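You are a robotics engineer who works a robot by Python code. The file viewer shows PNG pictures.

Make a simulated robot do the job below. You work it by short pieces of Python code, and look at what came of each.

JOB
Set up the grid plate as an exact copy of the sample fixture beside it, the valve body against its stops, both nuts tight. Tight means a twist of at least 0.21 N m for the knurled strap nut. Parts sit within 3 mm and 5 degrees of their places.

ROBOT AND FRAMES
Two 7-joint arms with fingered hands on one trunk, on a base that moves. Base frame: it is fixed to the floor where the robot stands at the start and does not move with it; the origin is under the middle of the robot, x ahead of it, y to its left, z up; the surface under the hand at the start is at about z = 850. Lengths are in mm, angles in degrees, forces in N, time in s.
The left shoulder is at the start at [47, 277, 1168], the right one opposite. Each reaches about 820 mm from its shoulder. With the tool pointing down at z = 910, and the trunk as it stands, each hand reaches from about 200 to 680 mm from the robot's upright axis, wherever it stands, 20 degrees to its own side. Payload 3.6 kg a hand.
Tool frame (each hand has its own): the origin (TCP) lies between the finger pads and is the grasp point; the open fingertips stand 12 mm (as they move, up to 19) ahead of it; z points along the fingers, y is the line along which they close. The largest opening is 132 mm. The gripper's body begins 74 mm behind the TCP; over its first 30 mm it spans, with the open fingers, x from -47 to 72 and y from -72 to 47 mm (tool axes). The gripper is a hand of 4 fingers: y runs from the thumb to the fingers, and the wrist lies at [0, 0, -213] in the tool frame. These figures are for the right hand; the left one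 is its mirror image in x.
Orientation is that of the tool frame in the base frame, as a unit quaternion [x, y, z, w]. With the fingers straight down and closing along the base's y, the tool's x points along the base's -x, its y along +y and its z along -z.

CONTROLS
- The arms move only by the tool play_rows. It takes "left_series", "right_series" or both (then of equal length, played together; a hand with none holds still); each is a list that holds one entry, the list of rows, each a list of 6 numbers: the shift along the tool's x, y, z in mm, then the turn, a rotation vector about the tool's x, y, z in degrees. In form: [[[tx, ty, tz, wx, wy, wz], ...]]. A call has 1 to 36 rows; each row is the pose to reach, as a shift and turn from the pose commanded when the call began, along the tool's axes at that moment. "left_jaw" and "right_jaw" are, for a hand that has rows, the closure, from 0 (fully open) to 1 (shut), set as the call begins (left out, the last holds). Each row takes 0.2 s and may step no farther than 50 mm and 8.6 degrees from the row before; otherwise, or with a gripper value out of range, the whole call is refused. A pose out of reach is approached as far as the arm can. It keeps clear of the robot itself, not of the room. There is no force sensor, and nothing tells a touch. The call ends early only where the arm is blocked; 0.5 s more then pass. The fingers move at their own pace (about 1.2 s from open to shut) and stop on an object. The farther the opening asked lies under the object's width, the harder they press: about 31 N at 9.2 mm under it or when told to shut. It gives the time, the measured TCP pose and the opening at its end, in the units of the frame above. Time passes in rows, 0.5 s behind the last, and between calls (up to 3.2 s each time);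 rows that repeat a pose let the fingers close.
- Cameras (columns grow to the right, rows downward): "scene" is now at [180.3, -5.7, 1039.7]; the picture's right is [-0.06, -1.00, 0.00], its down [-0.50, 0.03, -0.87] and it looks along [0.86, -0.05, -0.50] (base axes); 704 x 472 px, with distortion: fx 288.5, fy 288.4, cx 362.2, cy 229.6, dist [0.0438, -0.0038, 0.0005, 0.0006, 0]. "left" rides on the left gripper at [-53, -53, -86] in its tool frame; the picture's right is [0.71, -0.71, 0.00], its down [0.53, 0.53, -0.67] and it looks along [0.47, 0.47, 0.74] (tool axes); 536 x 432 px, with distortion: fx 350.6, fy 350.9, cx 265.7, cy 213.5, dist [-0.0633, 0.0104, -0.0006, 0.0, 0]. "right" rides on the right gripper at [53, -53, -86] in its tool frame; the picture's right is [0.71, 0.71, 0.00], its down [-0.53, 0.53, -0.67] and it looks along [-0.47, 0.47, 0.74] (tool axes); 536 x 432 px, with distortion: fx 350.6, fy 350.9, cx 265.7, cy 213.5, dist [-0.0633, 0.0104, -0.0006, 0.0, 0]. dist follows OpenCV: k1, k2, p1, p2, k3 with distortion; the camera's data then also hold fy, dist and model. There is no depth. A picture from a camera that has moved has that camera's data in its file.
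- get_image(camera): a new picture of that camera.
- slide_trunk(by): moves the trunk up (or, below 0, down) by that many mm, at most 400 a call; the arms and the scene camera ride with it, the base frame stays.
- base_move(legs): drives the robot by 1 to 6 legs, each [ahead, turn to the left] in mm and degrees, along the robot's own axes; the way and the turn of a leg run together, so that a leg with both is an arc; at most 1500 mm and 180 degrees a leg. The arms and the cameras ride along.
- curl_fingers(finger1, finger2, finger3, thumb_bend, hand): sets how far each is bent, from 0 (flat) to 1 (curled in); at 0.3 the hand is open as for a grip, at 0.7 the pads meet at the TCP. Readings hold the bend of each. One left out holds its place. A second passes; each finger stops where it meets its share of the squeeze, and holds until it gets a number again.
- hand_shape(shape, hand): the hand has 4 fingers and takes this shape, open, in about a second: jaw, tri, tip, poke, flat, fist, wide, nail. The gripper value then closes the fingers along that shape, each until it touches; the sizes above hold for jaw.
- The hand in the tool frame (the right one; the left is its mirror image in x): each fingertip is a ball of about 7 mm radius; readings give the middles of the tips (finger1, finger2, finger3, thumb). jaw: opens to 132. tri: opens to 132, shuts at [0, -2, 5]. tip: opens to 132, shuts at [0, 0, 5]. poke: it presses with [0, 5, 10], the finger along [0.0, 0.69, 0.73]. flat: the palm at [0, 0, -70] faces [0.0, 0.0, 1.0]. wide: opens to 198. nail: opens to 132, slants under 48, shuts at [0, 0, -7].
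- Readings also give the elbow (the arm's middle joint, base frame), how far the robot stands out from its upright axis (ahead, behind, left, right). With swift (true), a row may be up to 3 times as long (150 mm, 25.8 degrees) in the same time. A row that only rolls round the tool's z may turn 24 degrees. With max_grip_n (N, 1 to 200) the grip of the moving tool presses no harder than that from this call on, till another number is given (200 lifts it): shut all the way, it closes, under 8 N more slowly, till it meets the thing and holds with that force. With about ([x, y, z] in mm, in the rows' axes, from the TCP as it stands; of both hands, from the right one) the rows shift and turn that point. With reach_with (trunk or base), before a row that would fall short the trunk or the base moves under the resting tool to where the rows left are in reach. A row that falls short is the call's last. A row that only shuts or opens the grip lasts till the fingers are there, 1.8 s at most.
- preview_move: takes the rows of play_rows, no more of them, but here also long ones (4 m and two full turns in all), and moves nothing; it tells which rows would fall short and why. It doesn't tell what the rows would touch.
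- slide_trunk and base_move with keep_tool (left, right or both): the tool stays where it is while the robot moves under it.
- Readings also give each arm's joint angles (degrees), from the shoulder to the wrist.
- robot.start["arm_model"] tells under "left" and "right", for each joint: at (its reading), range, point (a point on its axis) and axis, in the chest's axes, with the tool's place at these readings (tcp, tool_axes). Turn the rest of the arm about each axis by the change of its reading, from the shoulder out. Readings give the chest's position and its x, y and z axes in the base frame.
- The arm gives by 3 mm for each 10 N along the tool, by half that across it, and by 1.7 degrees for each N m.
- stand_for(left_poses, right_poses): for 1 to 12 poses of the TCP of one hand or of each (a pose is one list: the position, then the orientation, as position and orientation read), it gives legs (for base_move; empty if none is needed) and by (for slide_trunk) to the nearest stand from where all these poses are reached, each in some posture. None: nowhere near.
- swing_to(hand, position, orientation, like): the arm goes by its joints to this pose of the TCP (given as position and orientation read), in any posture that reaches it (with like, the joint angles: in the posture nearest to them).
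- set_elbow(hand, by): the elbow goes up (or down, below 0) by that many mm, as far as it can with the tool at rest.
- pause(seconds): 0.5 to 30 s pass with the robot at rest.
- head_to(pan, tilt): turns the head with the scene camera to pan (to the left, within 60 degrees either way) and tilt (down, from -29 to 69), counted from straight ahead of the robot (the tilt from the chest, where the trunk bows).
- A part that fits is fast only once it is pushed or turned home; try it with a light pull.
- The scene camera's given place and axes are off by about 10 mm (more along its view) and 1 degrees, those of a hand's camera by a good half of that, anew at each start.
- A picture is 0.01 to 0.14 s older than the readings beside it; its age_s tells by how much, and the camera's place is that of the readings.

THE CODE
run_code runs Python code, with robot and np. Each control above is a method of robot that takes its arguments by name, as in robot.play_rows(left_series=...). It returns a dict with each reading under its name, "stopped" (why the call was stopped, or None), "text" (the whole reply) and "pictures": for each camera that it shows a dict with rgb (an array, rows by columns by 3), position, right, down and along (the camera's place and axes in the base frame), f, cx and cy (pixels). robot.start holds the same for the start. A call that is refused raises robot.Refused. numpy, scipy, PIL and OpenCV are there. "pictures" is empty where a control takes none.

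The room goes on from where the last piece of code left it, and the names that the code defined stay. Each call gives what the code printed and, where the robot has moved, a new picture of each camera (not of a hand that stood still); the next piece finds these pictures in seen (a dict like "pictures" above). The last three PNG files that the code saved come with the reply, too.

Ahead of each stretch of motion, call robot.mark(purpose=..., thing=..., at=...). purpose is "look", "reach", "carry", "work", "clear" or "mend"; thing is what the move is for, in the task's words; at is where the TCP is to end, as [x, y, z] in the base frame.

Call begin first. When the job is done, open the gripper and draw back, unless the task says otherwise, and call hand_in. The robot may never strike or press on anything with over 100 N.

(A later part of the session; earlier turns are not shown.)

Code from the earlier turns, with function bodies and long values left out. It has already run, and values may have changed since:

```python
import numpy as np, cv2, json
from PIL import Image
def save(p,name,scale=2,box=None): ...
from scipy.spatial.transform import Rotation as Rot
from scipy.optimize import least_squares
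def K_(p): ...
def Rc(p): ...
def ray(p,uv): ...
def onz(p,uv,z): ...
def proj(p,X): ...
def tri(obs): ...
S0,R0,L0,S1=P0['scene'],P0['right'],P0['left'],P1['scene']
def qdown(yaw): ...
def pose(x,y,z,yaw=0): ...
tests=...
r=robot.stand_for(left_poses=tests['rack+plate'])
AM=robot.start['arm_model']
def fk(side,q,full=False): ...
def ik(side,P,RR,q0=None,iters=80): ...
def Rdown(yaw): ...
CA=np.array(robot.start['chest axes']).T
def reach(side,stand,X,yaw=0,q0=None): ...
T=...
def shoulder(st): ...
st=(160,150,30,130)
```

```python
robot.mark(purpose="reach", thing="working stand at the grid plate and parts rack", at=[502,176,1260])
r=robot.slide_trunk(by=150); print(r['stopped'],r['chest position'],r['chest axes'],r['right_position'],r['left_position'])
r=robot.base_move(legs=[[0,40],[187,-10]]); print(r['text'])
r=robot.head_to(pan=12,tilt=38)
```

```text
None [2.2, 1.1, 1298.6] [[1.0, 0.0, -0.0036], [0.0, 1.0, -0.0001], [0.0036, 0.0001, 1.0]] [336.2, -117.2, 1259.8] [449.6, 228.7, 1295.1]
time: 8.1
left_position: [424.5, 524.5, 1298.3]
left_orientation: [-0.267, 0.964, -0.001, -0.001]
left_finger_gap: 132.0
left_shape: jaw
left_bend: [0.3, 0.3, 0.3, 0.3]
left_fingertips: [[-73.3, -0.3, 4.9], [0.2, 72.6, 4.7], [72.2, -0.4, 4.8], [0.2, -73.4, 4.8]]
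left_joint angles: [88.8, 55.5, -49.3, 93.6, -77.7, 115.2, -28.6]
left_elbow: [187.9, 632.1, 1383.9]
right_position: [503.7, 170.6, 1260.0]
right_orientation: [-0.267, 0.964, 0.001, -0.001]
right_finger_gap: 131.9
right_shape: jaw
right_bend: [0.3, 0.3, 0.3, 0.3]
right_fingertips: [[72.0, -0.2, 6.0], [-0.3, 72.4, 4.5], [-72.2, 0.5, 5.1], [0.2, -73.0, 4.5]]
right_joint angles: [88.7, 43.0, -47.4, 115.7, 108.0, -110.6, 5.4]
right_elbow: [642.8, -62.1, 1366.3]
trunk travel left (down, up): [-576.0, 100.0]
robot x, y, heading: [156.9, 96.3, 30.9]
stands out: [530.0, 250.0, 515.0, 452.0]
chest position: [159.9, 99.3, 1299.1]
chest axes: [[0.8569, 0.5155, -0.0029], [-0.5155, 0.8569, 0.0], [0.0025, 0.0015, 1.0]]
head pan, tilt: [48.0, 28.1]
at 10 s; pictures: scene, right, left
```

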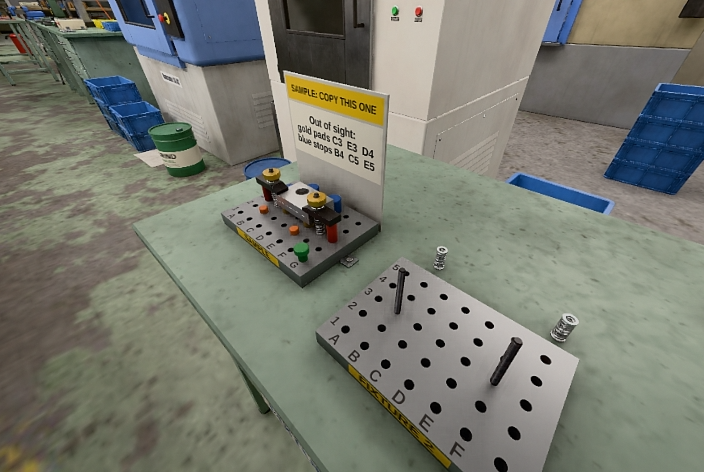

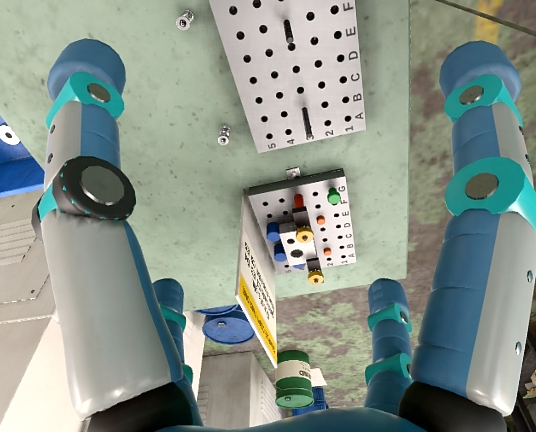

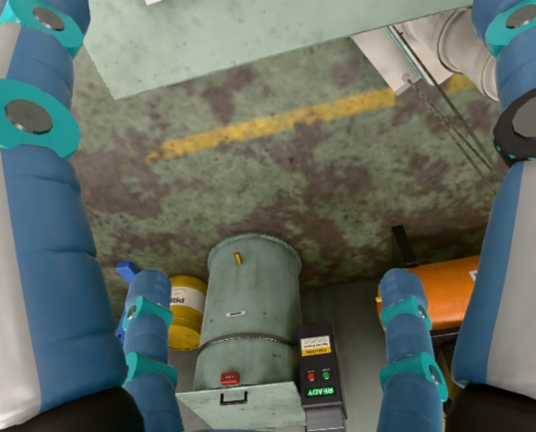

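```python
P2=dict(seen); S2,R2,L2=P2['scene'],P2['right'],P2['left']
for k in P2: print({kk:(vv if kk!='rgb' else vv.shape) for kk,vv in P2[k].items() if kk in('position','right','down','along')})
def avg(cam,n=6):
    ps=[robot.get_image(camera=cam)['pictures'][cam] for _ in range(n)]
    p=dict(ps[-1]); p['rgb']=np.mean([q['rgb'].astype(float) for q in ps],0).round().astype(np.uint8)
    return p,ps
S2a,ps=avg('scene',4); print([np.abs(q['rgb'].astype(int)-ps[0]['rgb']).mean() for q in ps],[q['position'] for q in ps])
print(robot.get_image(camera='scene').keys())
save(S2,'a.png',8,(215,150,385,295))
save(R2,'b.png',10,(235,160,365,295))
```

```text
{'position': array([ 294.8,  203.5, 1178.1]), 'right': array([ 0.7, -0.7, -0. ]), 'down': array([-0.5, -0.4, -0.8]), 'along': array([ 0.6,  0.5, -0.6])}
{'position': array([ 486.9,   98.9, 1345.9]), 'right': array([-1. ,  0.2,  0. ]), 'down': array([0.2, 0.7, 0.7]), 'along': array([ 0.2,  0.6, -0.7])}
{'position': array([ 497.7,  506.3, 1382.9]), 'right': array([-0.2, -1. ,  0. ]), 'down': array([-0.7,  0.2,  0.7]), 'along': array([-0.6,  0.2, -0.7])}
[np.float64(0.0), np.float64(0.7991391002182845), np.float64(0.7979523786594761), np.float64(0.7985793448253724)] [array([ 294.8,  203.5, 1178.1]), array([ 294.8,  203.5, 1178.1]), array([ 294.8,  203.5, 1178.1]), array([ 294.8,  203.5, 1178.1])]
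dict_keys(['stopped', 'text', 'taken', 'pictures'])
at 10 s; pictures: a.png, b.png
```

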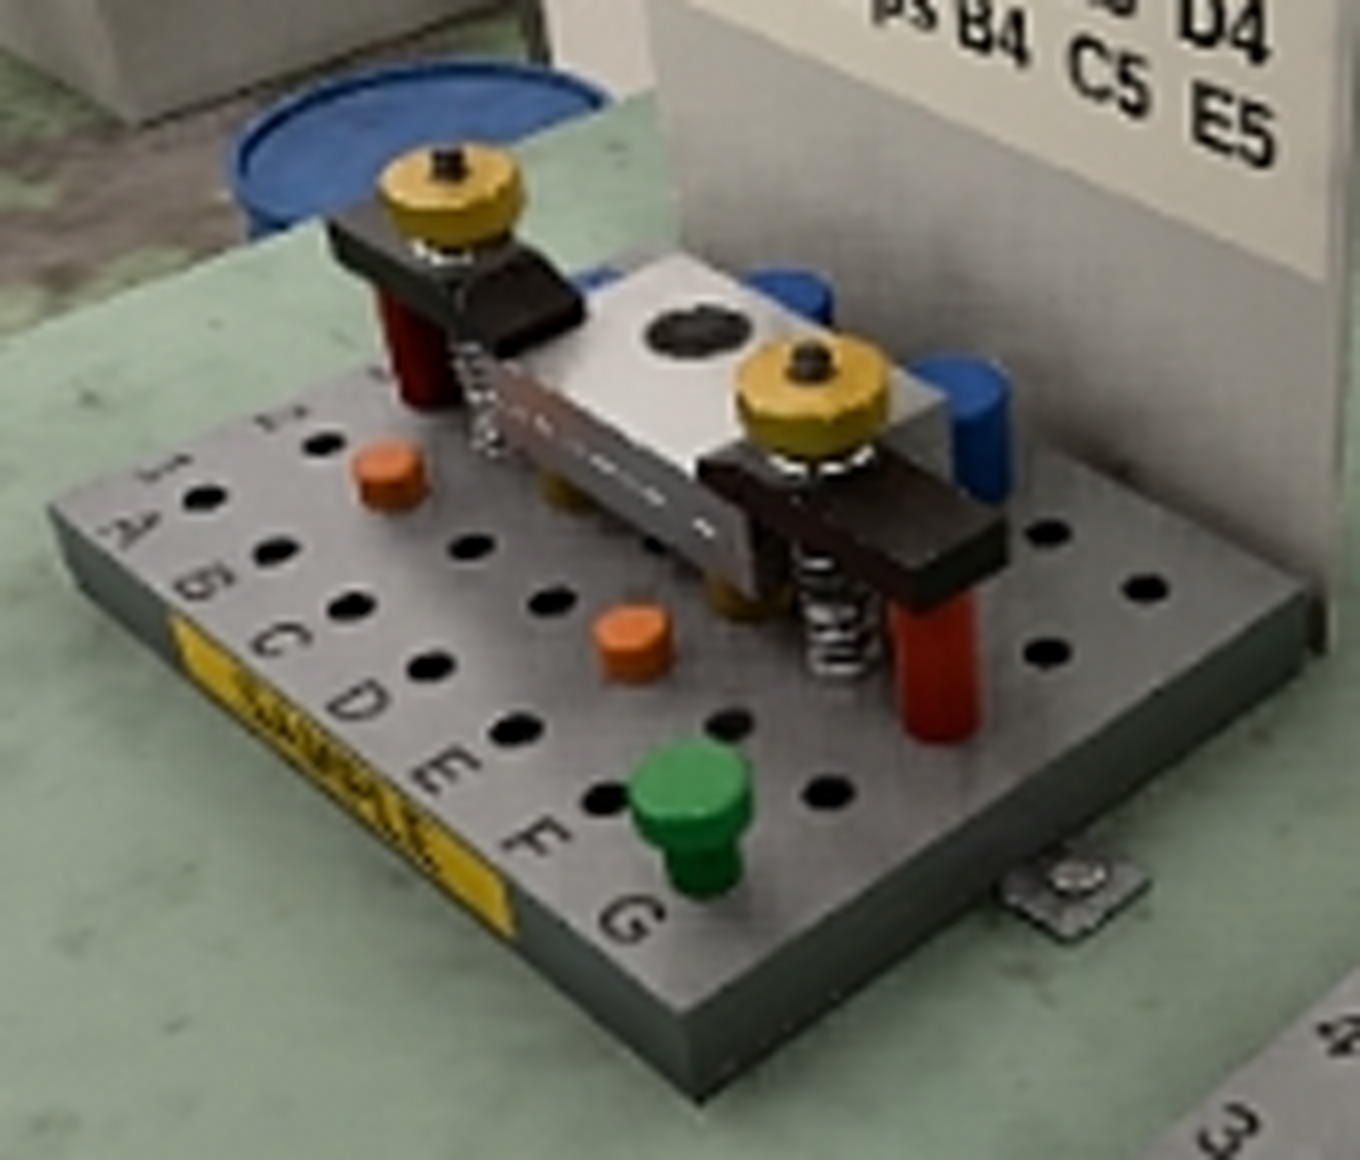

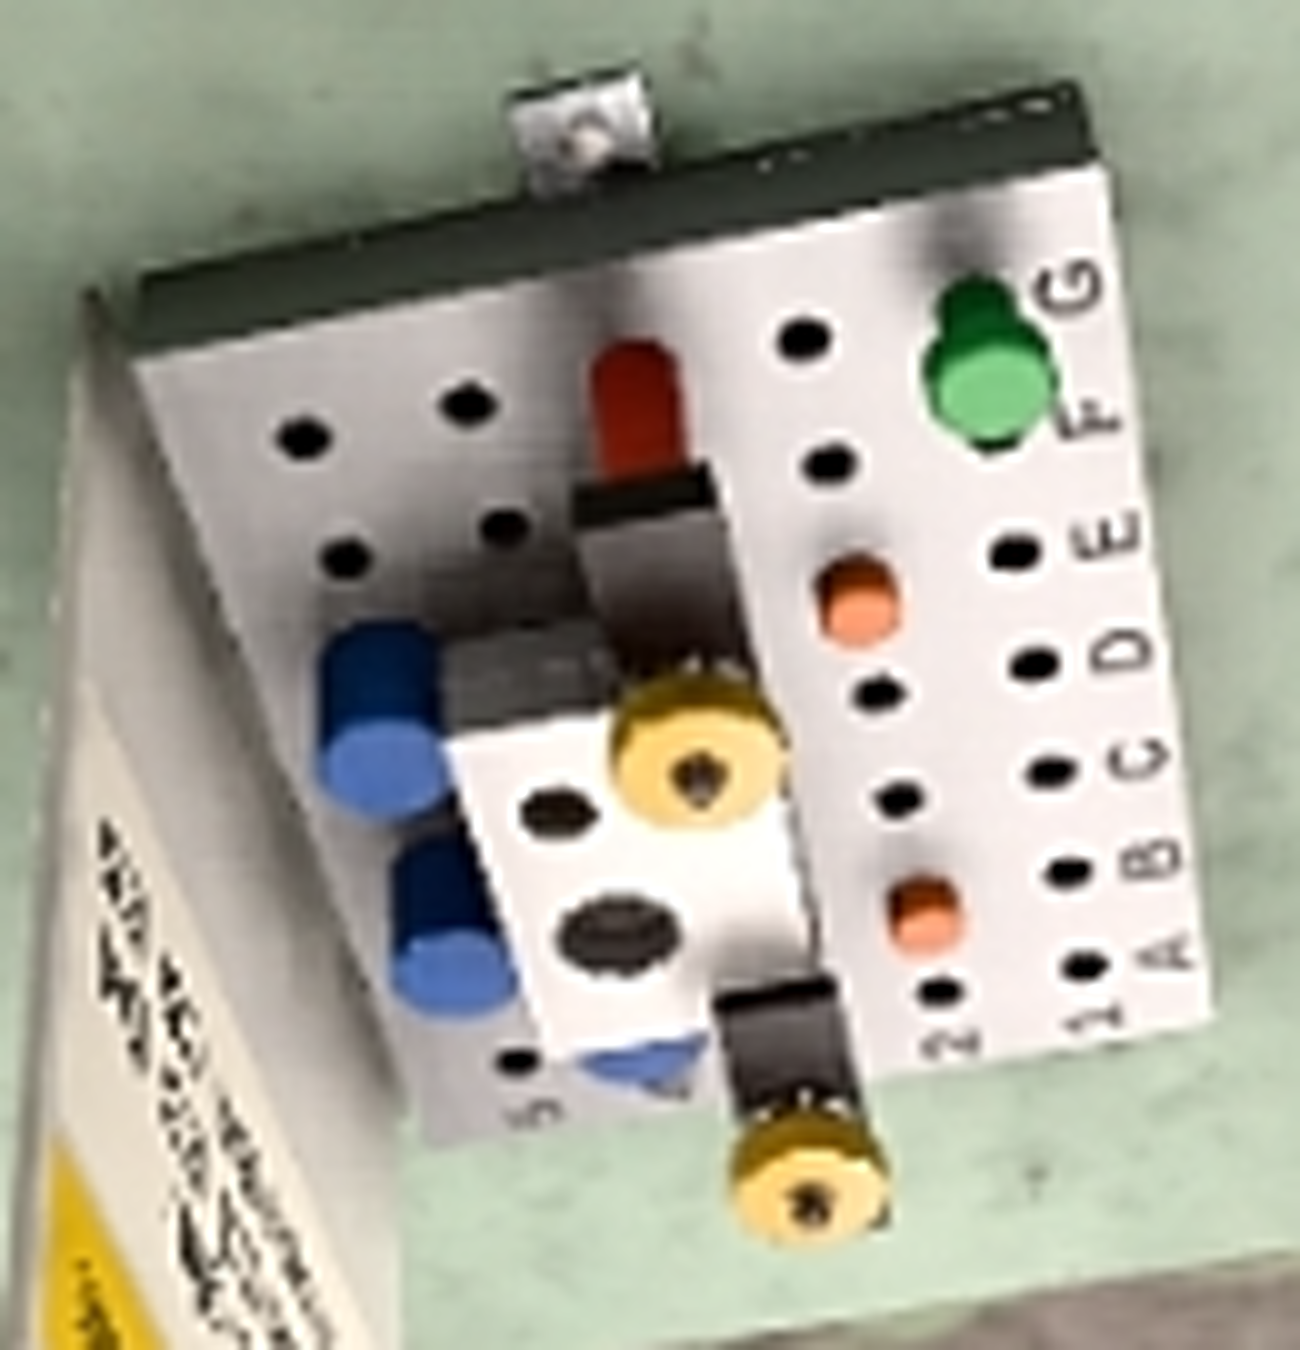

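```python
np.set_printoptions(precision=2,suppress=True,linewidth=170)
def hole(pl,name,dz=0):
    c='ABCDEFG'.index(name[0]); r_=int(name[1])-1
    x,y,z,yaw=pl[:4]; pitch=pl[4] if len(pl)>4 else 30.
    a=np.radians(yaw); u=(r_-2)*pitch; v=-(c-3)*pitch
    return np.array([x+u*np.cos(a)-v*np.sin(a),y+u*np.sin(a)+v*np.cos(a),z+dz])
NAMES=[c+str(i) for c in 'ABCDEFG' for i in range(1,6)]
def blobs(p,thr=70,amin=6,amax=3000):
    g=p['rgb'].max(2)
    m=(g<thr).astype(np.uint8)
    n,lab,st,cen=cv2.connectedComponentsWithStats(m)
    out=[]
    gf=p['rgb'].astype(float).mean(2)
    for i in range(1,n):
        if not amin<=st[i,4]<=amax: continue
        x,y,w,h,a=st[i]
        if x<3 or y<3 or x+w>g.shape[1]-3 or y+h>g.shape[0]-3: continue
        if a/(w*h)<0.55 or max(w,h)/min(w,h)>3.5: continue
        sl=(slice(y-3,y+h+3),slice(x-3,x+w+3)); mm=(lab[sl]==i).astype(np.uint8)
        d1=cv2.dilate(mm,np.ones((3,3),np.uint8)); d2=cv2.dilate(mm,np.ones((7,7),np.uint8))
        ring=gf[sl][(d2>0)&(cv2.dilate(mm,np.ones((5,5),np.uint8))==0)]
        bg=np.median(ring); fg=np.percentile(gf[sl][mm>0],40)
        if bg-fg<35 or np.percentile(ring,8)<fg+0.55*(bg-fg): continue
        w_=np.clip((bg-gf[sl])/(bg-fg),0,1)*d1
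        yy,xx=np.mgrid[sl]
        out.append([(w_*xx).sum()/w_.sum(),(w_*yy).sum()/w_.sum(),w_.sum()])
    return np.array(out).reshape(-1,3)
def match(p,pl,seed=None,tol=3.0,skip=('B3','F3'),thr=70):
    B=blobs(p,thr); X=np.array([hole(pl,n) for n in NAMES]); uv=proj(p,X)
    if seed:
        H,_=cv2.estimateAffinePartial2D(np.array([uv[NAMES.index(k)] for k in seed]),np.array(list(seed.values()),float),ransacReprojThreshold=20) if len(seed)>1 else (np.c_[np.eye(2),np.array(list(seed.values())[0])-uv[NAMES.index(list(seed)[0])]],0)
        uv=uv@H[:,:2].T+H[:,2]
    res={}
    for n,u in zip(NAMES,uv):
        if n in skip or len(B)==0: continue
        d=np.linalg.norm(B[:,:2]-u,axis=1); j=d.argmin()
        if d[j]<tol: res[n]=B[j]
    return res
pl0=[487,260,876,0,30]; sm0=[535,585,876,0,30]
M={}
M['S0']=match(S0,pl0,{'G1':(166.5,250.5),'G5':(214,200.5),'D1':(30,255.5)},4)
M['S1']=match(S1,pl0,{'G1':(502,256),'G5':(546,221),'A1':(378.5,205.5)},3)
M['R0']=match(R0,pl0,{'G1':(366,245),'G5':(301,283)},3)
M['L0']=match(L0,pl0,{'A1':(205.3,109.7),'A5':(106,29),'E1':(285,24)},5)
M['S2']=match(S2,pl0,{'A1':(345,329),'G5':(545,359),'G1':(514,463)},6) if False else match(S2,pl0,{'A1':(345,329),'G5':(545,359)},8)
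M['R2']=match(R2,pl0,None,6)
for k,v in M.items(): print(k,len(v),list(v))
def draw(p,m,name,scale=2):
    im=cv2.resize(p['rgb'],None,fx=scale,fy=scale,interpolation=cv2.INTER_CUBIC).copy()
    for n,b in m.items():
        c=tuple(int(round((a+.5)*scale-.5)) for a in b[:2]); cv2.circle(im,c,2,(255,0,0),-1); cv2.putText(im,n,(c[0]+5,c[1]),0,0.45,(255,0,0),1)
    Image.fromarray(im).save(name)
draw(S2,M['S2'],'a.png');draw(R2,M['R2'],'b.png')
```

```text
S0 2 ['G3', 'G4']
S1 27 ['A1', 'A2', 'A3', 'B1', 'B2', 'B4', 'B5', 'C1', 'C2', 'C3', 'C4', 'C5', 'D2', 'D3', 'D4', 'D5', 'E1', 'E2', 'E3', 'E4', 'F1', 'F2', 'G1', 'G2', 'G3', 'G4', 'G5']
R0 18 ['B1', 'C1', 'C4', 'D1', 'D5', 'E1', 'E2', 'E3', 'E5', 'F1', 'F2', 'F4', 'F5', 'G1', 'G2', 'G3', 'G4', 'G5']
L0 13 ['A1', 'A2', 'A4', 'A5', 'B1', 'B2', 'B4', 'C1', 'C2', 'C3', 'D1', 'D2', 'E1']
S2 28 ['A1', 'A2', 'A3', 'B1', 'B2', 'B4', 'B5', 'C1', 'C2', 'C3', 'C4', 'C5', 'D1', 'D2', 'D3', 'D4', 'D5', 'E1', 'E2', 'E3', 'E4', 'E5', 'F1', 'F2', 'G2', 'G3', 'G4', 'G5']
R2 18 ['A1', 'A2', 'A4', 'A5', 'B1', 'B2', 'B4', 'B5', 'C1', 'C2', 'C3', 'C4', 'C5', 'D1', 'D2', 'D3', 'D4', 'D5']
at 10 s; pictures: a.png, b.png
```

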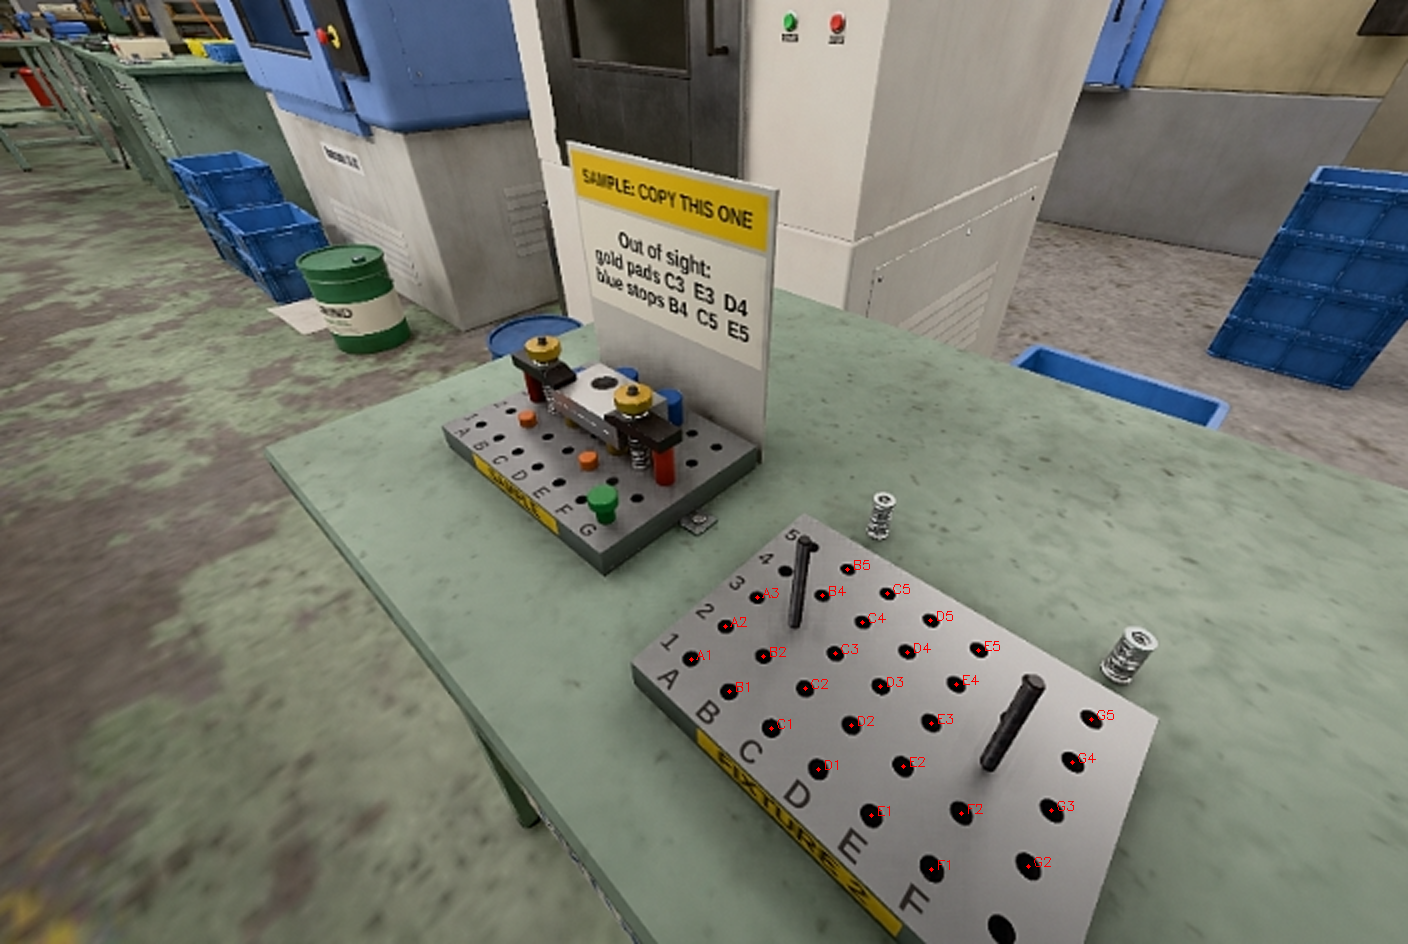

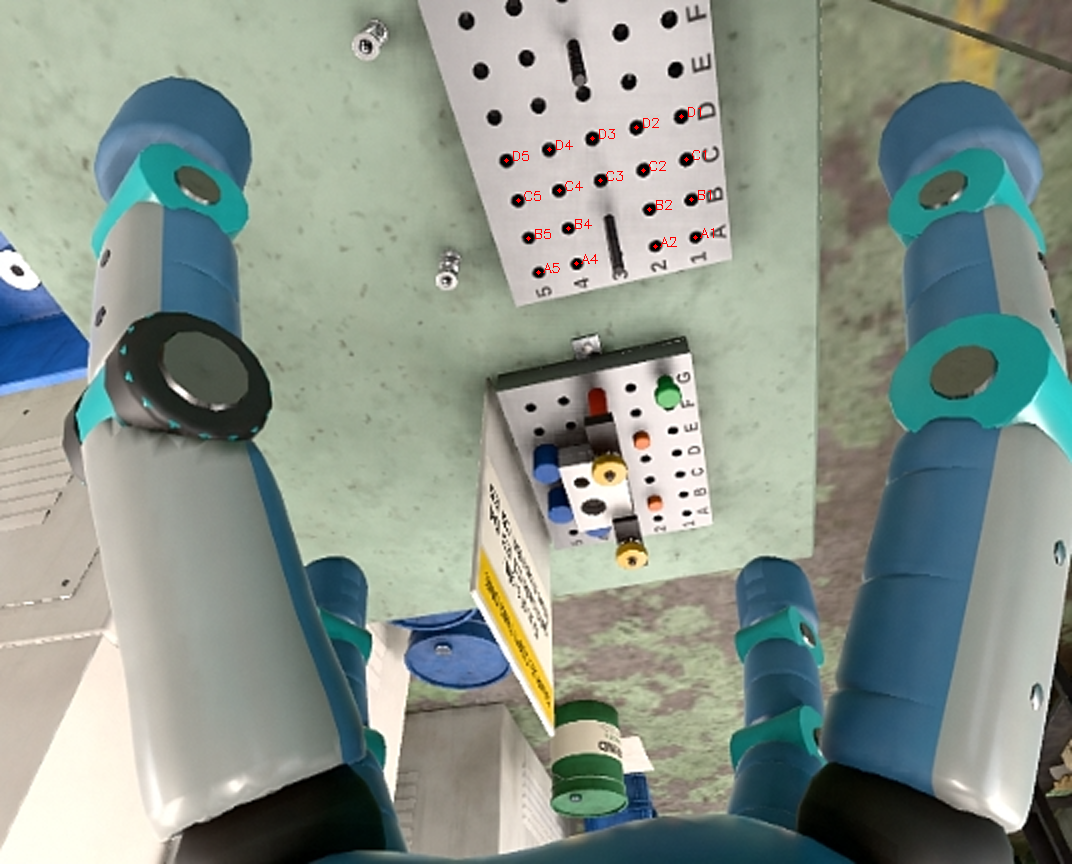

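```python
def corr(p,c):
    Rm=Rc(p); q=dict(p); q['position']=np.array(p['position'])+Rm@np.array(c[:3])
    R2_=Rm@Rot.from_rotvec(np.radians(c[3:6])).as_matrix()
    q['right'],q['down'],q['along']=R2_[:,0],R2_[:,1],R2_[:,2]; return q
def shiftb(p,b):
    Rz=Rot.from_euler('z',b[2],degrees=True).as_matrix(); q=dict(p)
    q['position']=Rz@np.array(p['position'])+[b[0],b[1],0]
    for k in('right','down','along'): q[k]=Rz@np.array(p[k])
    return q
def rematch(p,pl,names=None,tol=2.5,thr=70,skip=('B3','F3')):
    # per-view pose fit then match again
    m=names
    for _ in range(2):
        X=np.array([hole(pl,n) for n in m]);U=np.array([m[n][:2] for n in m])
        s=least_squares(lambda c:np.r_[(proj(corr(p,c),X)-U).ravel(),c[:3]/20,c[3:]/2],np.zeros(6),loss='soft_l1')
        m=match(corr(p,s.x),pl,None,tol,skip,thr)
    return m
M['S0']={'G1':(166.5,250.5),'G5':(214,200.5),'D1':(30,255.5),'C5':(66,203)}
for k,p in dict(S0=S0,S1=S1,R0=R0,L0=L0,S2=S2,R2=R2).items():
    M[k]=rematch(p,pl0,M[k],thr=60 if k!='S0' else 45); print(k,len(M[k]))
SM={}
SM['S2']={n:np.array(u)/8+[215,150]-0.44 for n,u in dict(A1=(204,497),B1=(275,550),C1=(351,605),D1=(430,665),E1=(516,730),A2=(322,443),C2=(470,546),D2=(551,601),G2=(828,792),G4=(1046,653),G5=(1146,588),F5=(1048,533)).items()}
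SM['R2']={n:np.array(u)/10+[235,160]-0.45 for n,u in dict(A1=(1083,967),B1=(1068,872),C1=(1050,772),D1=(1034,664),E1=(1015,553),A2=(939,991),C2=(898,799),D2=(879,694),F2=(829,464),G2=(803,339),G4=(467,404),G5=(303,438),F5=(345,558),F4=(504,527),A5=(516,1061)).items()}
V={'S0':('scene',S0,0),'S1':('scene',S1,0),'R0':('right',R0,0),'L0':('left',L0,0),'S2':('scene',S2,1),'R2':('right',R2,1)}
def BA(verbose=True,fixpitch=None):
    keys=list(V); 
    def unpack(x):
        return x[:5],np.r_[x[5:7],x[2],x[7],x[4]],{'scene':x[8:14],'right':x[14:20],'left':x[20:26]},x[26:29],{k:x[29+6*i:35+6*i] for i,k in enumerate(keys)}
    def f(x,rep=False):
        pl,sm,C,b,E=unpack(x); out=[]
        for k,(cam,p,st) in V.items():
            q=corr(corr(p,C[cam]),E[k]); q=shiftb(q,b) if st==0 else q
            rr=[]
            for plx,mm in((pl,M.get(k)),(sm,SM.get(k))):
                if mm:
                    rr.append((proj(q,[hole(plx,n) for n in mm])-np.array([mm[n][:2] for n in mm])).ravel())
            rr=np.concatenate(rr)
            if rep: print(k,len(rr)//2,'rms',rr.std().round(2),E[k])
            out+=[rr/0.3,E[k][:3]/0.4,E[k][3:]/0.08]
        out+=[C['scene'][:3]/8,C['scene'][3:]/1,C['right'][:3]/4,C['right'][3:]/.6,C['left'][:3]/4,C['left'][3:]/.6,b/[3,3,.3]]
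        if fixpitch: out.append([(pl[4]-fixpitch)*1000])
        return np.concatenate(out)
    x0=np.r_[pl0,535,585,0,np.zeros(21+6*len(keys))]
    s=least_squares(f,x0,loss='soft_l1'); 
    pl,sm,C,b,E=unpack(s.x)
    sd=np.sqrt(np.diag(np.linalg.inv(s.jac.T@s.jac)))
    if verbose: f(s.x,True); print('plate',pl,sd[:5],'\nsample',sm,'\n',C,'\nsd right',sd[14:20],'base',b)
    return pl,sm,C,b,E
PL,SMP,CAL,BB,EE=BA()
robot.mark(purpose="look", thing="parts rack", at=[503.7,170.6,1260])
r=robot.head_to(pan=-52,tilt=36)
```

```text
S0 3
S1 28
R0 18
L0 13
S2 28
R2 27
S0 3 rms 9.27 [ 0.08  0.17  0.06 -0.02  2.43  0.01]
S1 28 rms 0.07 [ 0.06 -0.17 -0.08  0.02 -0.04 -0.01]
R0 18 rms 0.05 [ 0.06  0.08  0.04 -0.02  0.02 -0.01]
L0 13 rms 0.05 [-0.02  0.02  0.03 -0.   -0.    0.  ]
S2 40 rms 0.06 [-0.15 -0.    0.03 -0.   -0.06 -0.  ]
R2 42 rms 0.06 [-0.09 -0.1  -0.08  0.01 -0.02  0.01]
plate [489.36 261.42 878.31   0.56  29.82] [2.44 2.39 4.59 0.33 0.14] 
sample [526.3  569.76 878.31   0.52  29.82] 
 {'scene': array([ 3.22, -2.7 ,  4.51, -0.12,  0.05, -0.31]), 'right': array([ -3.65,  -3.22, -11.54,  -0.43,   0.02,  -0.11]), 'left': array([-2.5 ,  3.03,  6.05, -0.25, -0.29,  0.02])} 
sd right [2.46 3.28 4.22 0.11 0.25 0.26] base [ 1.14  1.51 -0.04]
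at 11 s; pictures: scene
```

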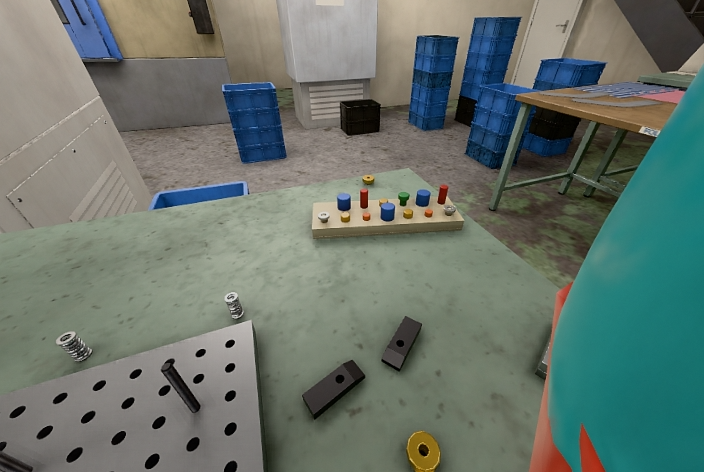

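```python
S3,_=avg('scene',4)
V.pop('S0'); M.pop('S0')
M['S3']=match(corr(S3,CAL['scene']),PL,None,4,thr=60); print(len(M['S3']))
V['S3']=('scene',S3,1)
PL,SMP,CAL,BB,EE=BA()
PL,SMP,CAL,BB,EE=BA(fixpitch=30)
save(S3,'a.png',9,(305,168,470,243))
save(S3,'b.png',6,(210,280,450,472))
```

```text
0
Traceback (most recent call last):
  File "code12", line 6, in <module>
    PL,SMP,CAL,BB,EE=BA()
                     ~~^^
  File "code11", line 45, in BA
    s=least_squares(f,x0,loss='soft_l1');
  File "code11", line 38, in f
    rr=np.concatenate(rr)
ValueError: need at least one array to concatenate
at 11 s; pictures: none, as the robot has not moved
```

```python
print(proj(corr(S3,CAL['scene']),[hole(PL,n) for n in ('G5','G4','G3','F5','A5')]))
print(blobs(S3,60))
print({kk:(vv if kk!='rgb' else vv.shape) for kk,vv in S3.items()})
```

```text
[[225.55 346.91]
 [225.51 371.53]
 [225.38 400.31]
 [195.66 356.48]
 [  7.84 417.47]]
[[ 360.54  116.64 1272.67]
 [  19.64  199.77   10.75]
 [ 229.54  343.35   55.39]
 [ 200.19  352.64   59.57]
 [ 229.66  367.4    68.74]
 [ 135.18  373.5    75.92]
 [ 198.09  378.28   75.74]
 [  98.89  385.17   84.53]
 [ 229.89  395.46   87.48]
 [  59.67  397.82   94.26]
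 [ 127.46  402.79   96.11]
 [  17.1   411.61  107.03]
 [  87.67  416.74  108.66]
 [ 158.48  422.29  111.12]
 [ 230.05  428.57  115.48]
 [  44.29  431.95  123.83]
 [ 118.2   437.58  126.56]
 [ 192.59  443.93  130.47]
 [ 423.04  449.86   88.06]
 [ 151.72  460.93  148.95]]
{'position': array([ 316.2,  101.4, 1181.5]), 'right': array([-0.36, -0.93,  0.  ]), 'down': array([-0.55,  0.21, -0.81]), 'along': array([ 0.75, -0.29, -0.59]), 'f': 288.5, 'cx': 362.2, 'cy': 229.6, 'fy': 288.4, 'dist': array([ 0.04, -0.  ,  0.  ,  0.  ,  0.  ]), 'model': 'radial', 'age_s': 0.048, 'rgb': (472, 704, 3)}
at 11 s; pictures: none, as the robot has not moved
```

```python
M['S3']=match(corr(S3,CAL['scene']),PL,{'G5':(229.5,343.3)},4,thr=60); print(len(M['S3']))
PL,SMP,CAL,BB,EE=BA()
PL,SMP,CAL,BB,EE=BA(fixpitch=30)
save(S3,'a.png',9,(305,168,470,243))
save(S3,'b.png',6,(210,280,450,472))
```

```text
11
S1 28 rms 0.06 [-0.05 -0.03 -0.09  0.02  0.    0.01]
R0 18 rms 0.06 [-0.09  0.03  0.09  0.   -0.04 -0.01]
L0 13 rms 0.04 [-0.01  0.02  0.02 -0.   -0.    0.  ]
S2 40 rms 0.06 [ 0.07  0.02  0.26 -0.    0.03 -0.01]
R2 42 rms 0.06 [ 0.06 -0.06 -0.13 -0.01  0.04  0.01]
S3 11 rms 0.04 [-0.    0.01 -0.13 -0.02 -0.03  0.  ]
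plate [489.85 257.92 879.07   0.51  29.95] [1.49 1.68 3.87 0.32 0.13] 
sample [527.14 567.66 879.07   0.47  29.95] 
 {'scene': array([ 5.51, -2.89,  0.76, -0.15, -0.03, -0.26]), 'right': array([ -5.79,  -4.48, -16.2 ,  -0.42,  -0.01,  -0.03]), 'left': array([-0.95,  2.85,  2.45, -0.2 , -0.28,  0.13])} 
sd right [1.68 2.84 3.08 0.11 0.24 0.25] base [1.27 0.67 0.01]
S1 28 rms 0.06 [-0.06  0.02 -0.06  0.01  0.    0.01]
R0 18 rms 0.06 [-0.09  0.01  0.1   0.01 -0.04 -0.01]
L0 13 rms 0.04 [-0.01  0.02  0.02 -0.   -0.    0.  ]
S2 40 rms 0.06 [ 0.07 -0.02  0.23  0.    0.03 -0.02]
R2 42 rms 0.06 [ 0.06 -0.03 -0.15 -0.02  0.04  0.01]
S3 11 rms 0.05 [ 0.01 -0.01 -0.14 -0.01 -0.03  0.  ]
plate [490.31 258.08 878.62   0.5   30.  ] [0.99 1.62 3.63 0.32 0.  ] 
sample [527.73 568.35 878.62   0.46  30.  ] 
 {'scene': array([ 5.54, -2.97,  0.9 , -0.15, -0.02, -0.25]), 'right': array([ -6.22,  -4.31, -16.46,  -0.41,  -0.02,  -0.03]), 'left': array([-1.42,  2.68,  2.16, -0.2 , -0.31,  0.12])} 
sd right [1.33 2.77 2.95 0.11 0.24 0.25] base [0.99 0.49 0.01]
at 11 s; pictures: a.png, b.png
```

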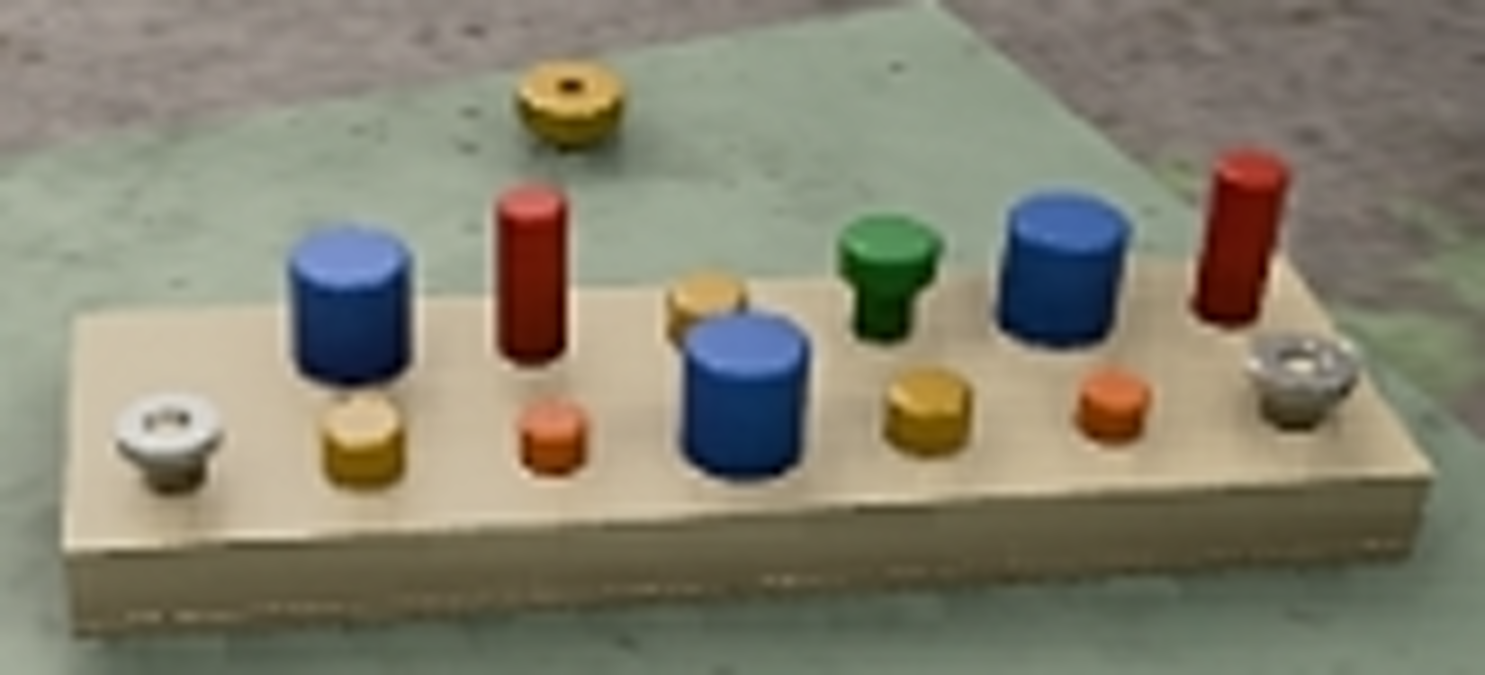

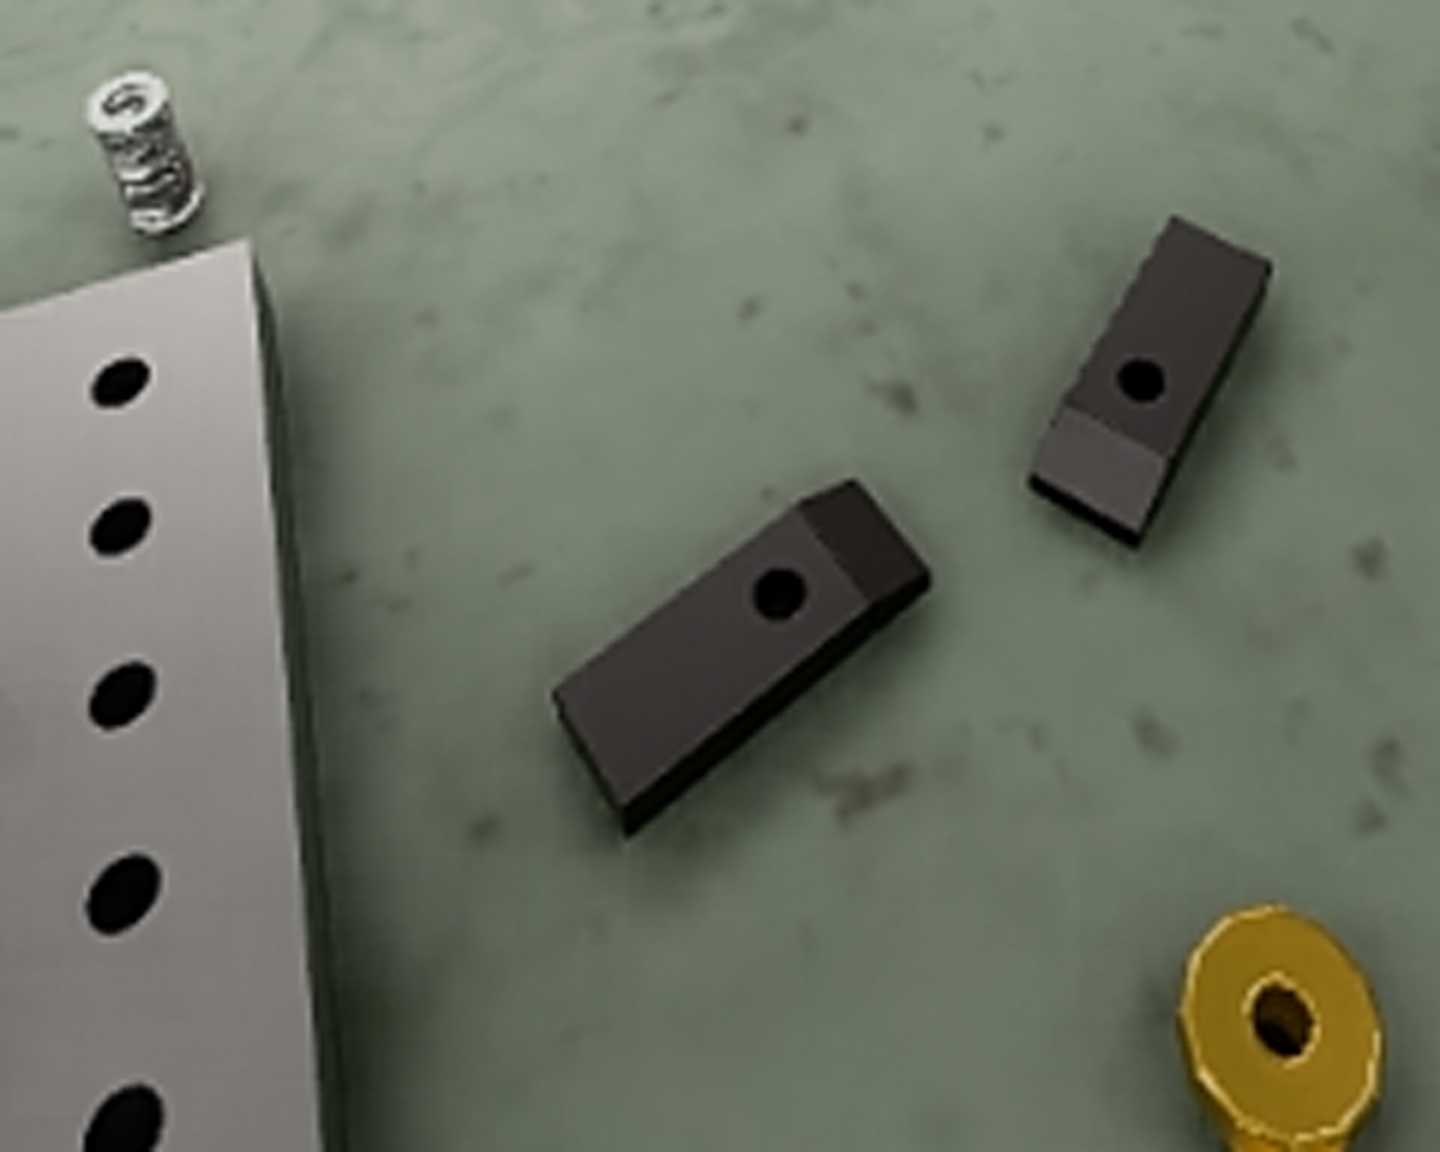

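```python
def cv(k):
    cam,p,st=V[k]; q=corr(corr(p,CAL[cam]),EE[k]); return shiftb(q,BB) if st==0 else q
cS1,cS2,cS3,cR0,cR2,cL0=[cv(k) for k in('S1','S2','S3','R0','R2','L0')]
cS0=shiftb(corr(S0,CAL['scene']),BB)
def z8(u,o=(215,150),s=8): return np.array(u,float)/s+np.array(o)-0.5+0.5/s
def zr(u): return z8(u,(235,160),10)
def loc(X,pl): 
    a=np.radians(pl[3]);d=np.array(X)-pl[:3]; return np.array([d[0]*np.cos(a)+d[1]*np.sin(a),-d[0]*np.sin(a)+d[1]*np.cos(a),d[2]])
def T2(n,a,b):
    X,e=tri([(cS2,z8(a)),(cR2,zr(b))]); print(n,loc(X,SMP),e); return X
def hgt(p,uv,xy):
    d=ray(p,uv)[0];o=p['position'];t=(np.array(xy[:2])-o[:2])@d[:2]/(d[:2]@d[:2]);X=o+t*d;return X[2],np.linalg.norm(X[:2]-xy[:2])
T2('plate corner top G1',(686,1018),(1106,163));T2('plate corner bot G1',(701,1105),(1080,82))
T2('green top',(692,782),(993,395));T2('orangeE2 top',(634,627),(860,612));T2('orangeB2 top',(389,461),(928,925))
T2('stud F top',(811,352),(699,785));T2('stud B top',(449,156),(812,1210));T2('nut F top',(813,378),(700,770))
T2('big bore',(698,331),(619,935));T2('blue E5 top',(955,385),(384,768));T2('blue C5 top',(783,293),(453,975))
T2('vb corner far-left',(679,253),(540,1058));T2('vb corner far-right',(945,402),(444,738))
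T2('strap heel top near',(915,572),(718,507));T2('strap heel top far',(1006,520),(578,530));T2('strap heel bot near',(917,612),(707,462))
T2('strapB toe top near',(503,342),(833,992));T2('strapB toe top far',(584,300),(718,1008))
def z9(u): return z8(u,(305,168),9)
print('rack')
for n,a,b in [('green',(891,238),(422.2,145)),('blue1',(351,256),(363.2,141)),('red1',(532,203),(382.5,135.8)),('blue2',(747,342),(400,148)),('blue3',(1068,220),(443,144)),('red2',(1250,168),(465.7,139)),('gold1',(362,421),(358.8,153.2)),('gold2',(930,393),(420.8,156.6)),('or1',(553,422),(378.8,155)),('or2',(1115,390),(442.4,158.3)),('w1',(168,421),(339,150.5)),('w2',(1300,358),(465.3,157)),('nut2',(571,86),(401,141.6))]:
    print(n,tri([(cS3,z9(a)),(cS0,b)]))
print('rack corners',tri([(cS3,z9((62,548))),(cS0,(325,160.4))]),tri([(cS3,z9((1434,473))),(cS0,(478.5,169.7))]),tri([(cS3,z9((72,636))),(cS0,(326,171))]))
```

```text
plate corner top G1 [ -85.33 -116.75    1.33] [0.7, 0.7]
plate corner bot G1 [ -84.99 -116.12  -22.66] [0.3, 0.3]
green top [-59.75 -89.89  22.98] [0.7, 0.7]
orangeE2 top [-30.28 -31.46   9.72] [0.2, 0.2]
orangeB2 top [-30.86  56.91  10.4 ] [0.1, 0.1]
stud F top [ -0.18 -60.87  73.71] [0.3, 0.3]
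stud B top [-0.35 58.17 73.64] [0.1, 0.1]
nut F top [ -0.32 -59.98  68.4 ] [0.5, 0.5]
big bore [25.51 13.37 37.33] [0.0, 0.0]
blue E5 top [ 60.14 -31.45  26.81] [0.2, 0.2]
blue C5 top [60.94 28.9  26.28] [0.2, 0.2]
vb corner far-left [48.12 49.7  33.82] [0.3, 0.3]
vb corner far-right [ 46.21 -43.79  34.21] [0.3, 0.3]
strap heel top near [-12.16 -99.77  49.  ] [0.5, 0.5]
strap heel top far [ 11.06 -99.83  48.46] [0.3, 0.3]
strap heel bot near [-11.46 -99.3   38.28] [0.4, 0.4]
strapB toe top near [-11.49  32.11  43.41] [0.5, 0.5]
strapB toe top far [10.19 31.9  43.9 ] [0.4, 0.4]
rack
green (array([ 764.72, -162.96,  897.19]), [0.7, 0.7])
blue1 (array([795.33, -46.22, 899.25]), [0.8, 0.8])
red1 (array([783.05, -84.25, 911.77]), [0.4, 0.4])
blue2 (array([ 731.02, -112.19,  900.43]), [0.5, 0.5])
blue3 (array([ 752.02, -200.28,  901.41]), [0.3, 0.3])
red2 (array([ 742.36, -239.21,  912.2 ]), [0.1, 0.1])
gold1 (array([752.17, -34.78, 885.63]), [0.3, 0.3])
gold2 (array([ 719.47, -150.48,  886.57]), [0.1, 0.1])
or1 (array([739.07, -72.76, 885.08]), [0.1, 0.1])
or2 (array([ 707.47, -188.11,  886.16]), [0.1, 0.1])
w1 (array([761.19,   4.18, 888.91]), [0.3, 0.3])
w2 (array([ 699.26, -227.32,  890.3 ]), [0.2, 0.2])
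nut2 (array([ 917.22, -147.46,  867.81]), [0.0, 0.0])
rack corners (array([745.02,  31.6 , 874.28]), [0.6, 0.6]) (array([ 669.66, -242.83,  875.95]), [0.2, 0.2]) (array([744.22,  31.42, 852.8 ]), [0.0, 0.0])
at 11 s; pictures: none, as the robot has not moved
```

```python
from scipy.interpolate import CubicSpline
from scipy.spatial.transform import Slerp
ST={'last':r}
def Rq(q): return Rot.from_quat(q).as_matrix()
def yaw_of(Rm): return np.degrees(Rot.from_matrix(Rm@Rq([0,1,0,0]).T).as_rotvec())
CMD={'right':[np.array(r['right_position'],float),Rq(r['right_orientation'])],'left':[np.array(r['left_position'],float),Rq(r['left_orientation'])]}
def rows_from(side,poses):
    P,Rm=CMD[side]
    return [[float(a) for a in np.r_[Rm.T@(p-P),np.degrees(Rot.from_matrix(Rm.T@RR).as_rotvec())]] for p,RR in poses]
def path(side,wps,Rend=None,vmax=45,v0=14,v1=8,acc=14,rad=30,rot_span=(0.1,0.9),wmax=8.0):
    P,Rm=CMD[side]; pts=[P]+[np.array(w,float) for w in wps]
    dense=[pts[0]]
    for i in range(1,len(pts)-1):
        a,b,c=pts[i-1],pts[i],pts[i+1]; la,lc=np.linalg.norm(b-a),np.linalg.norm(c-b)
        rr=rad[i-1] if np.ndim(rad) else rad
        ra,rc=min(rr,la*.5),min(rr,lc*.5)
        p0=b+(a-b)/max(la,1e-9)*ra;p2=b+(c-b)/max(lc,1e-9)*rc
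        for t in np.linspace(0,1,15): dense.append((1-t)**2*p0+2*t*(1-t)*b+t*t*p2)
    dense.append(pts[-1]); dense=np.array(dense)
    s=np.r_[0,np.cumsum(np.linalg.norm(np.diff(dense,axis=0),axis=1))]; L=max(s[-1],1e-6)
    Rend=Rm if Rend is None else Rend
    rv=Rot.from_matrix(Rend@Rm.T).as_rotvec(); ang=np.degrees(np.linalg.norm(rv))
    g=np.linspace(0,L,400); v=np.minimum(vmax,np.minimum(np.sqrt(v0**2+2*acc*g),np.sqrt(v1**2+2*acc*(L-g))))
    fr=np.clip((g/L-rot_span[0])/(rot_span[1]-rot_span[0]),0,1)
    dt=np.maximum(np.diff(g)/v[1:],np.diff(fr)*ang/wmax); t=np.r_[0,np.cumsum(dt)]
    n=max(1,int(np.ceil(t[-1]))); out=[]
    for k in range(1,n+1):
        gg=np.interp(t[-1]*k/n,t,g); f=np.interp(gg,g,fr)
        out.append((np.array([np.interp(gg,s,dense[:,j]) for j in range(3)]),Rot.from_rotvec(rv*f).as_matrix()@Rm))
    out[-1]=(pts[-1],Rend)
    return out
LOG=[]
def play(poses,jaw=None,side='right',quiet=False,**kw):
    a={side+'_series':[rows_from(side,poses)]}
    if jaw is not None: a[side+'_jaw']=float(jaw)
    r=robot.play_rows(**a,**kw); ST['last']=r
    CMD[side]=[np.array(poses[-1][0],float),poses[-1][1]]
    Pm=np.array(r[side+'_position']); Rm=Rq(r[side+'_orientation'])
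    LOG.append((r['time'],CMD[side][0].copy(),Pm,r[side+'_finger_gap']))
    if not quiet or r['stopped']:
        print(f"t{r['time']} n{len(poses)} stop={r['stopped']} pos{Pm} err{Pm-CMD[side][0]} rot{np.degrees(Rot.from_matrix(Rm@CMD[side][1].T).as_rotvec())} gap{r[side+'_finger_gap']}")
    return r
def go(wps,yaw=None,jaw=None,side='right',pk={},**kw):
    return play(path(side,wps,None if yaw is None else Rdown(yaw),**pk),jaw,side,**kw)
def cl(gap): return 1-gap/132.
def show(r,side='right'): print(r[side+'_fingertips'],r[side+'_bend'],r[side+'_joint angles'])
tgt=[739,-73,950]
ps=path('right',[[715,-48,1040],tgt],Rdown(30),rad=60)
print(robot.preview_move(right_series=[rows_from('right',ps)])['text'])
robot.mark(purpose="reach", thing="orange plug", at=tgt)
r=play(ps,cl(32)); show(r); print(r['text'])
```

```text
every row is in reach
right fingertips at the last pose, as now bent (base frame): [[676.0, -109.0, 946.0], [702.0, -11.0, 946.0], [800.0, -37.0, 946.0], [775.0, -136.0, 946.0]]
t15.0 n13 stop=None pos[736.8 -73.7 951.5] err[-2.2 -0.7  1.5] rot[-0.17  0.19  0.02] gap33.1
[[21.5, -0.2, 5.4], [0.7, 21.4, 5.0], [-22.7, 0.0, 5.3], [0.2, -23.4, 4.8]] [0.61, 0.61, 0.61, 0.6] [45.7, 78.6, -65.2, 100.2, 82.2, -69.1, -56.6]
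time: 15.0
left_position: [426.3, 524.4, 1296.1]
left_orientation: [-0.267, 0.964, -0.001, -0.001]
left_finger_gap: 132.0
left_shape: jaw
left_bend: [0.3, 0.3, 0.3, 0.3]
left_fingertips: [[-73.3, -0.3, 4.9], [0.2, 72.6, 4.7], [72.2, -0.4, 4.8], [0.2, -73.4, 4.8]]
left_joint angles: [89.0, 55.4, -49.3, 93.4, -77.6, 115.3, -28.6]
left_elbow: [187.6, 631.3, 1382.2]
right_position: [736.8, -73.7, 951.5]
right_orientation: [-0.259, 0.966, -0.001, -0.002]
right_finger_gap: 33.1
right_shape: jaw
right_bend: [0.61, 0.61, 0.61, 0.6]
right_fingertips: [[21.5, -0.2, 5.4], [0.7, 21.4, 5.0], [-22.7, 0.0, 5.3], [0.2, -23.4, 4.8]]
right_joint angles: [45.7, 78.6, -65.2, 100.2, 82.2, -69.1, -56.6]
right_elbow: [592.3, -299.3, 1274.8]
right joints allow a turn about the tool's z of: [230.0, -110.0]
trunk travel left (down, up): [-576.0, 100.0]
robot x, y, heading: [156.9, 96.3, 30.9]
stands out: [530.0, 259.0, 515.0, 630.0]
chest position: [159.5, 98.2, 1297.6]
chest axes: [[0.8568, 0.5156, -0.0033], [-0.5156, 0.8568, 0.0], [0.0029, 0.0017, 1.0]]
head pan, tilt: [-51.9, 36.1]
at 15 s; pictures: scene, right
```

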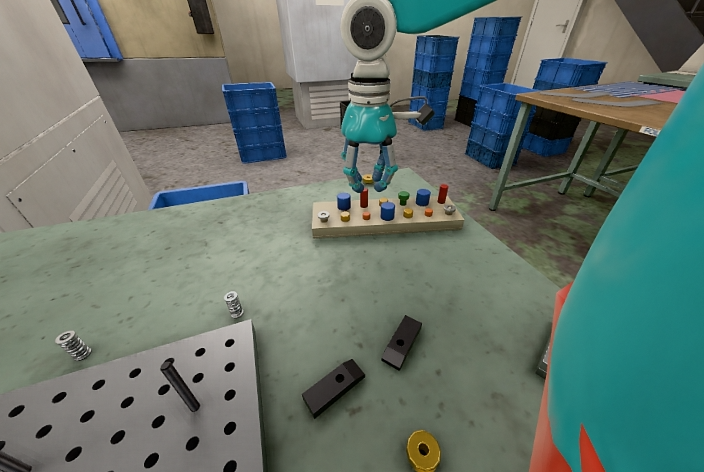

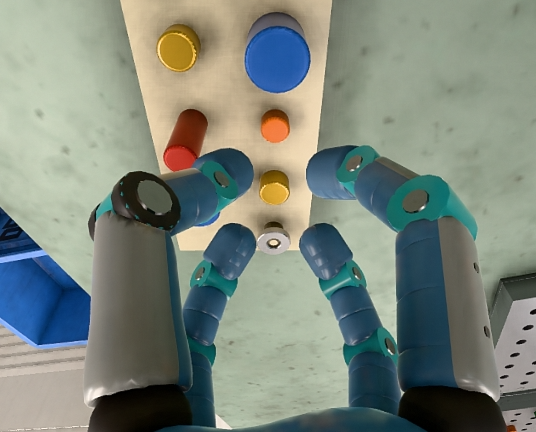

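```python
R4,_=avg('right',4); S4,_=avg('scene',4); r4=r
save(R4,'a.png',4,(130,0,420,310))
save(S4,'b.png',10,(330,110,440,230))
Pm=np.array(r['right_position']);Rm=Rq(r['right_orientation'])
print((R4['position']-Pm)@Rm, Rm.T@Rc(R4))
tips=Pm+np.array(r['right_fingertips'])@Rm.T
print(proj(R4,tips),proj(corr(R4,CAL['right']),tips),proj(corr(S4,CAL['scene']),tips))
```

```text
[ 51.82 -53.52 -87.43] [[ 0.71 -0.52 -0.47]
 [ 0.71  0.53  0.47]
 [ 0.   -0.67  0.74]]
[[319.39 155.59]
 [312.79 226.12]
 [226.68 228.1 ]
 [217.48 152.72]] [[329.92 172.78]
 [322.54 232.62]
 [246.11 234.29]
 [241.54 170.38]] [[377.17 188.81]
 [359.75 189.59]
 [357.33 181.34]
 [375.47 180.17]]
at 15 s; pictures: a.png, b.png
```

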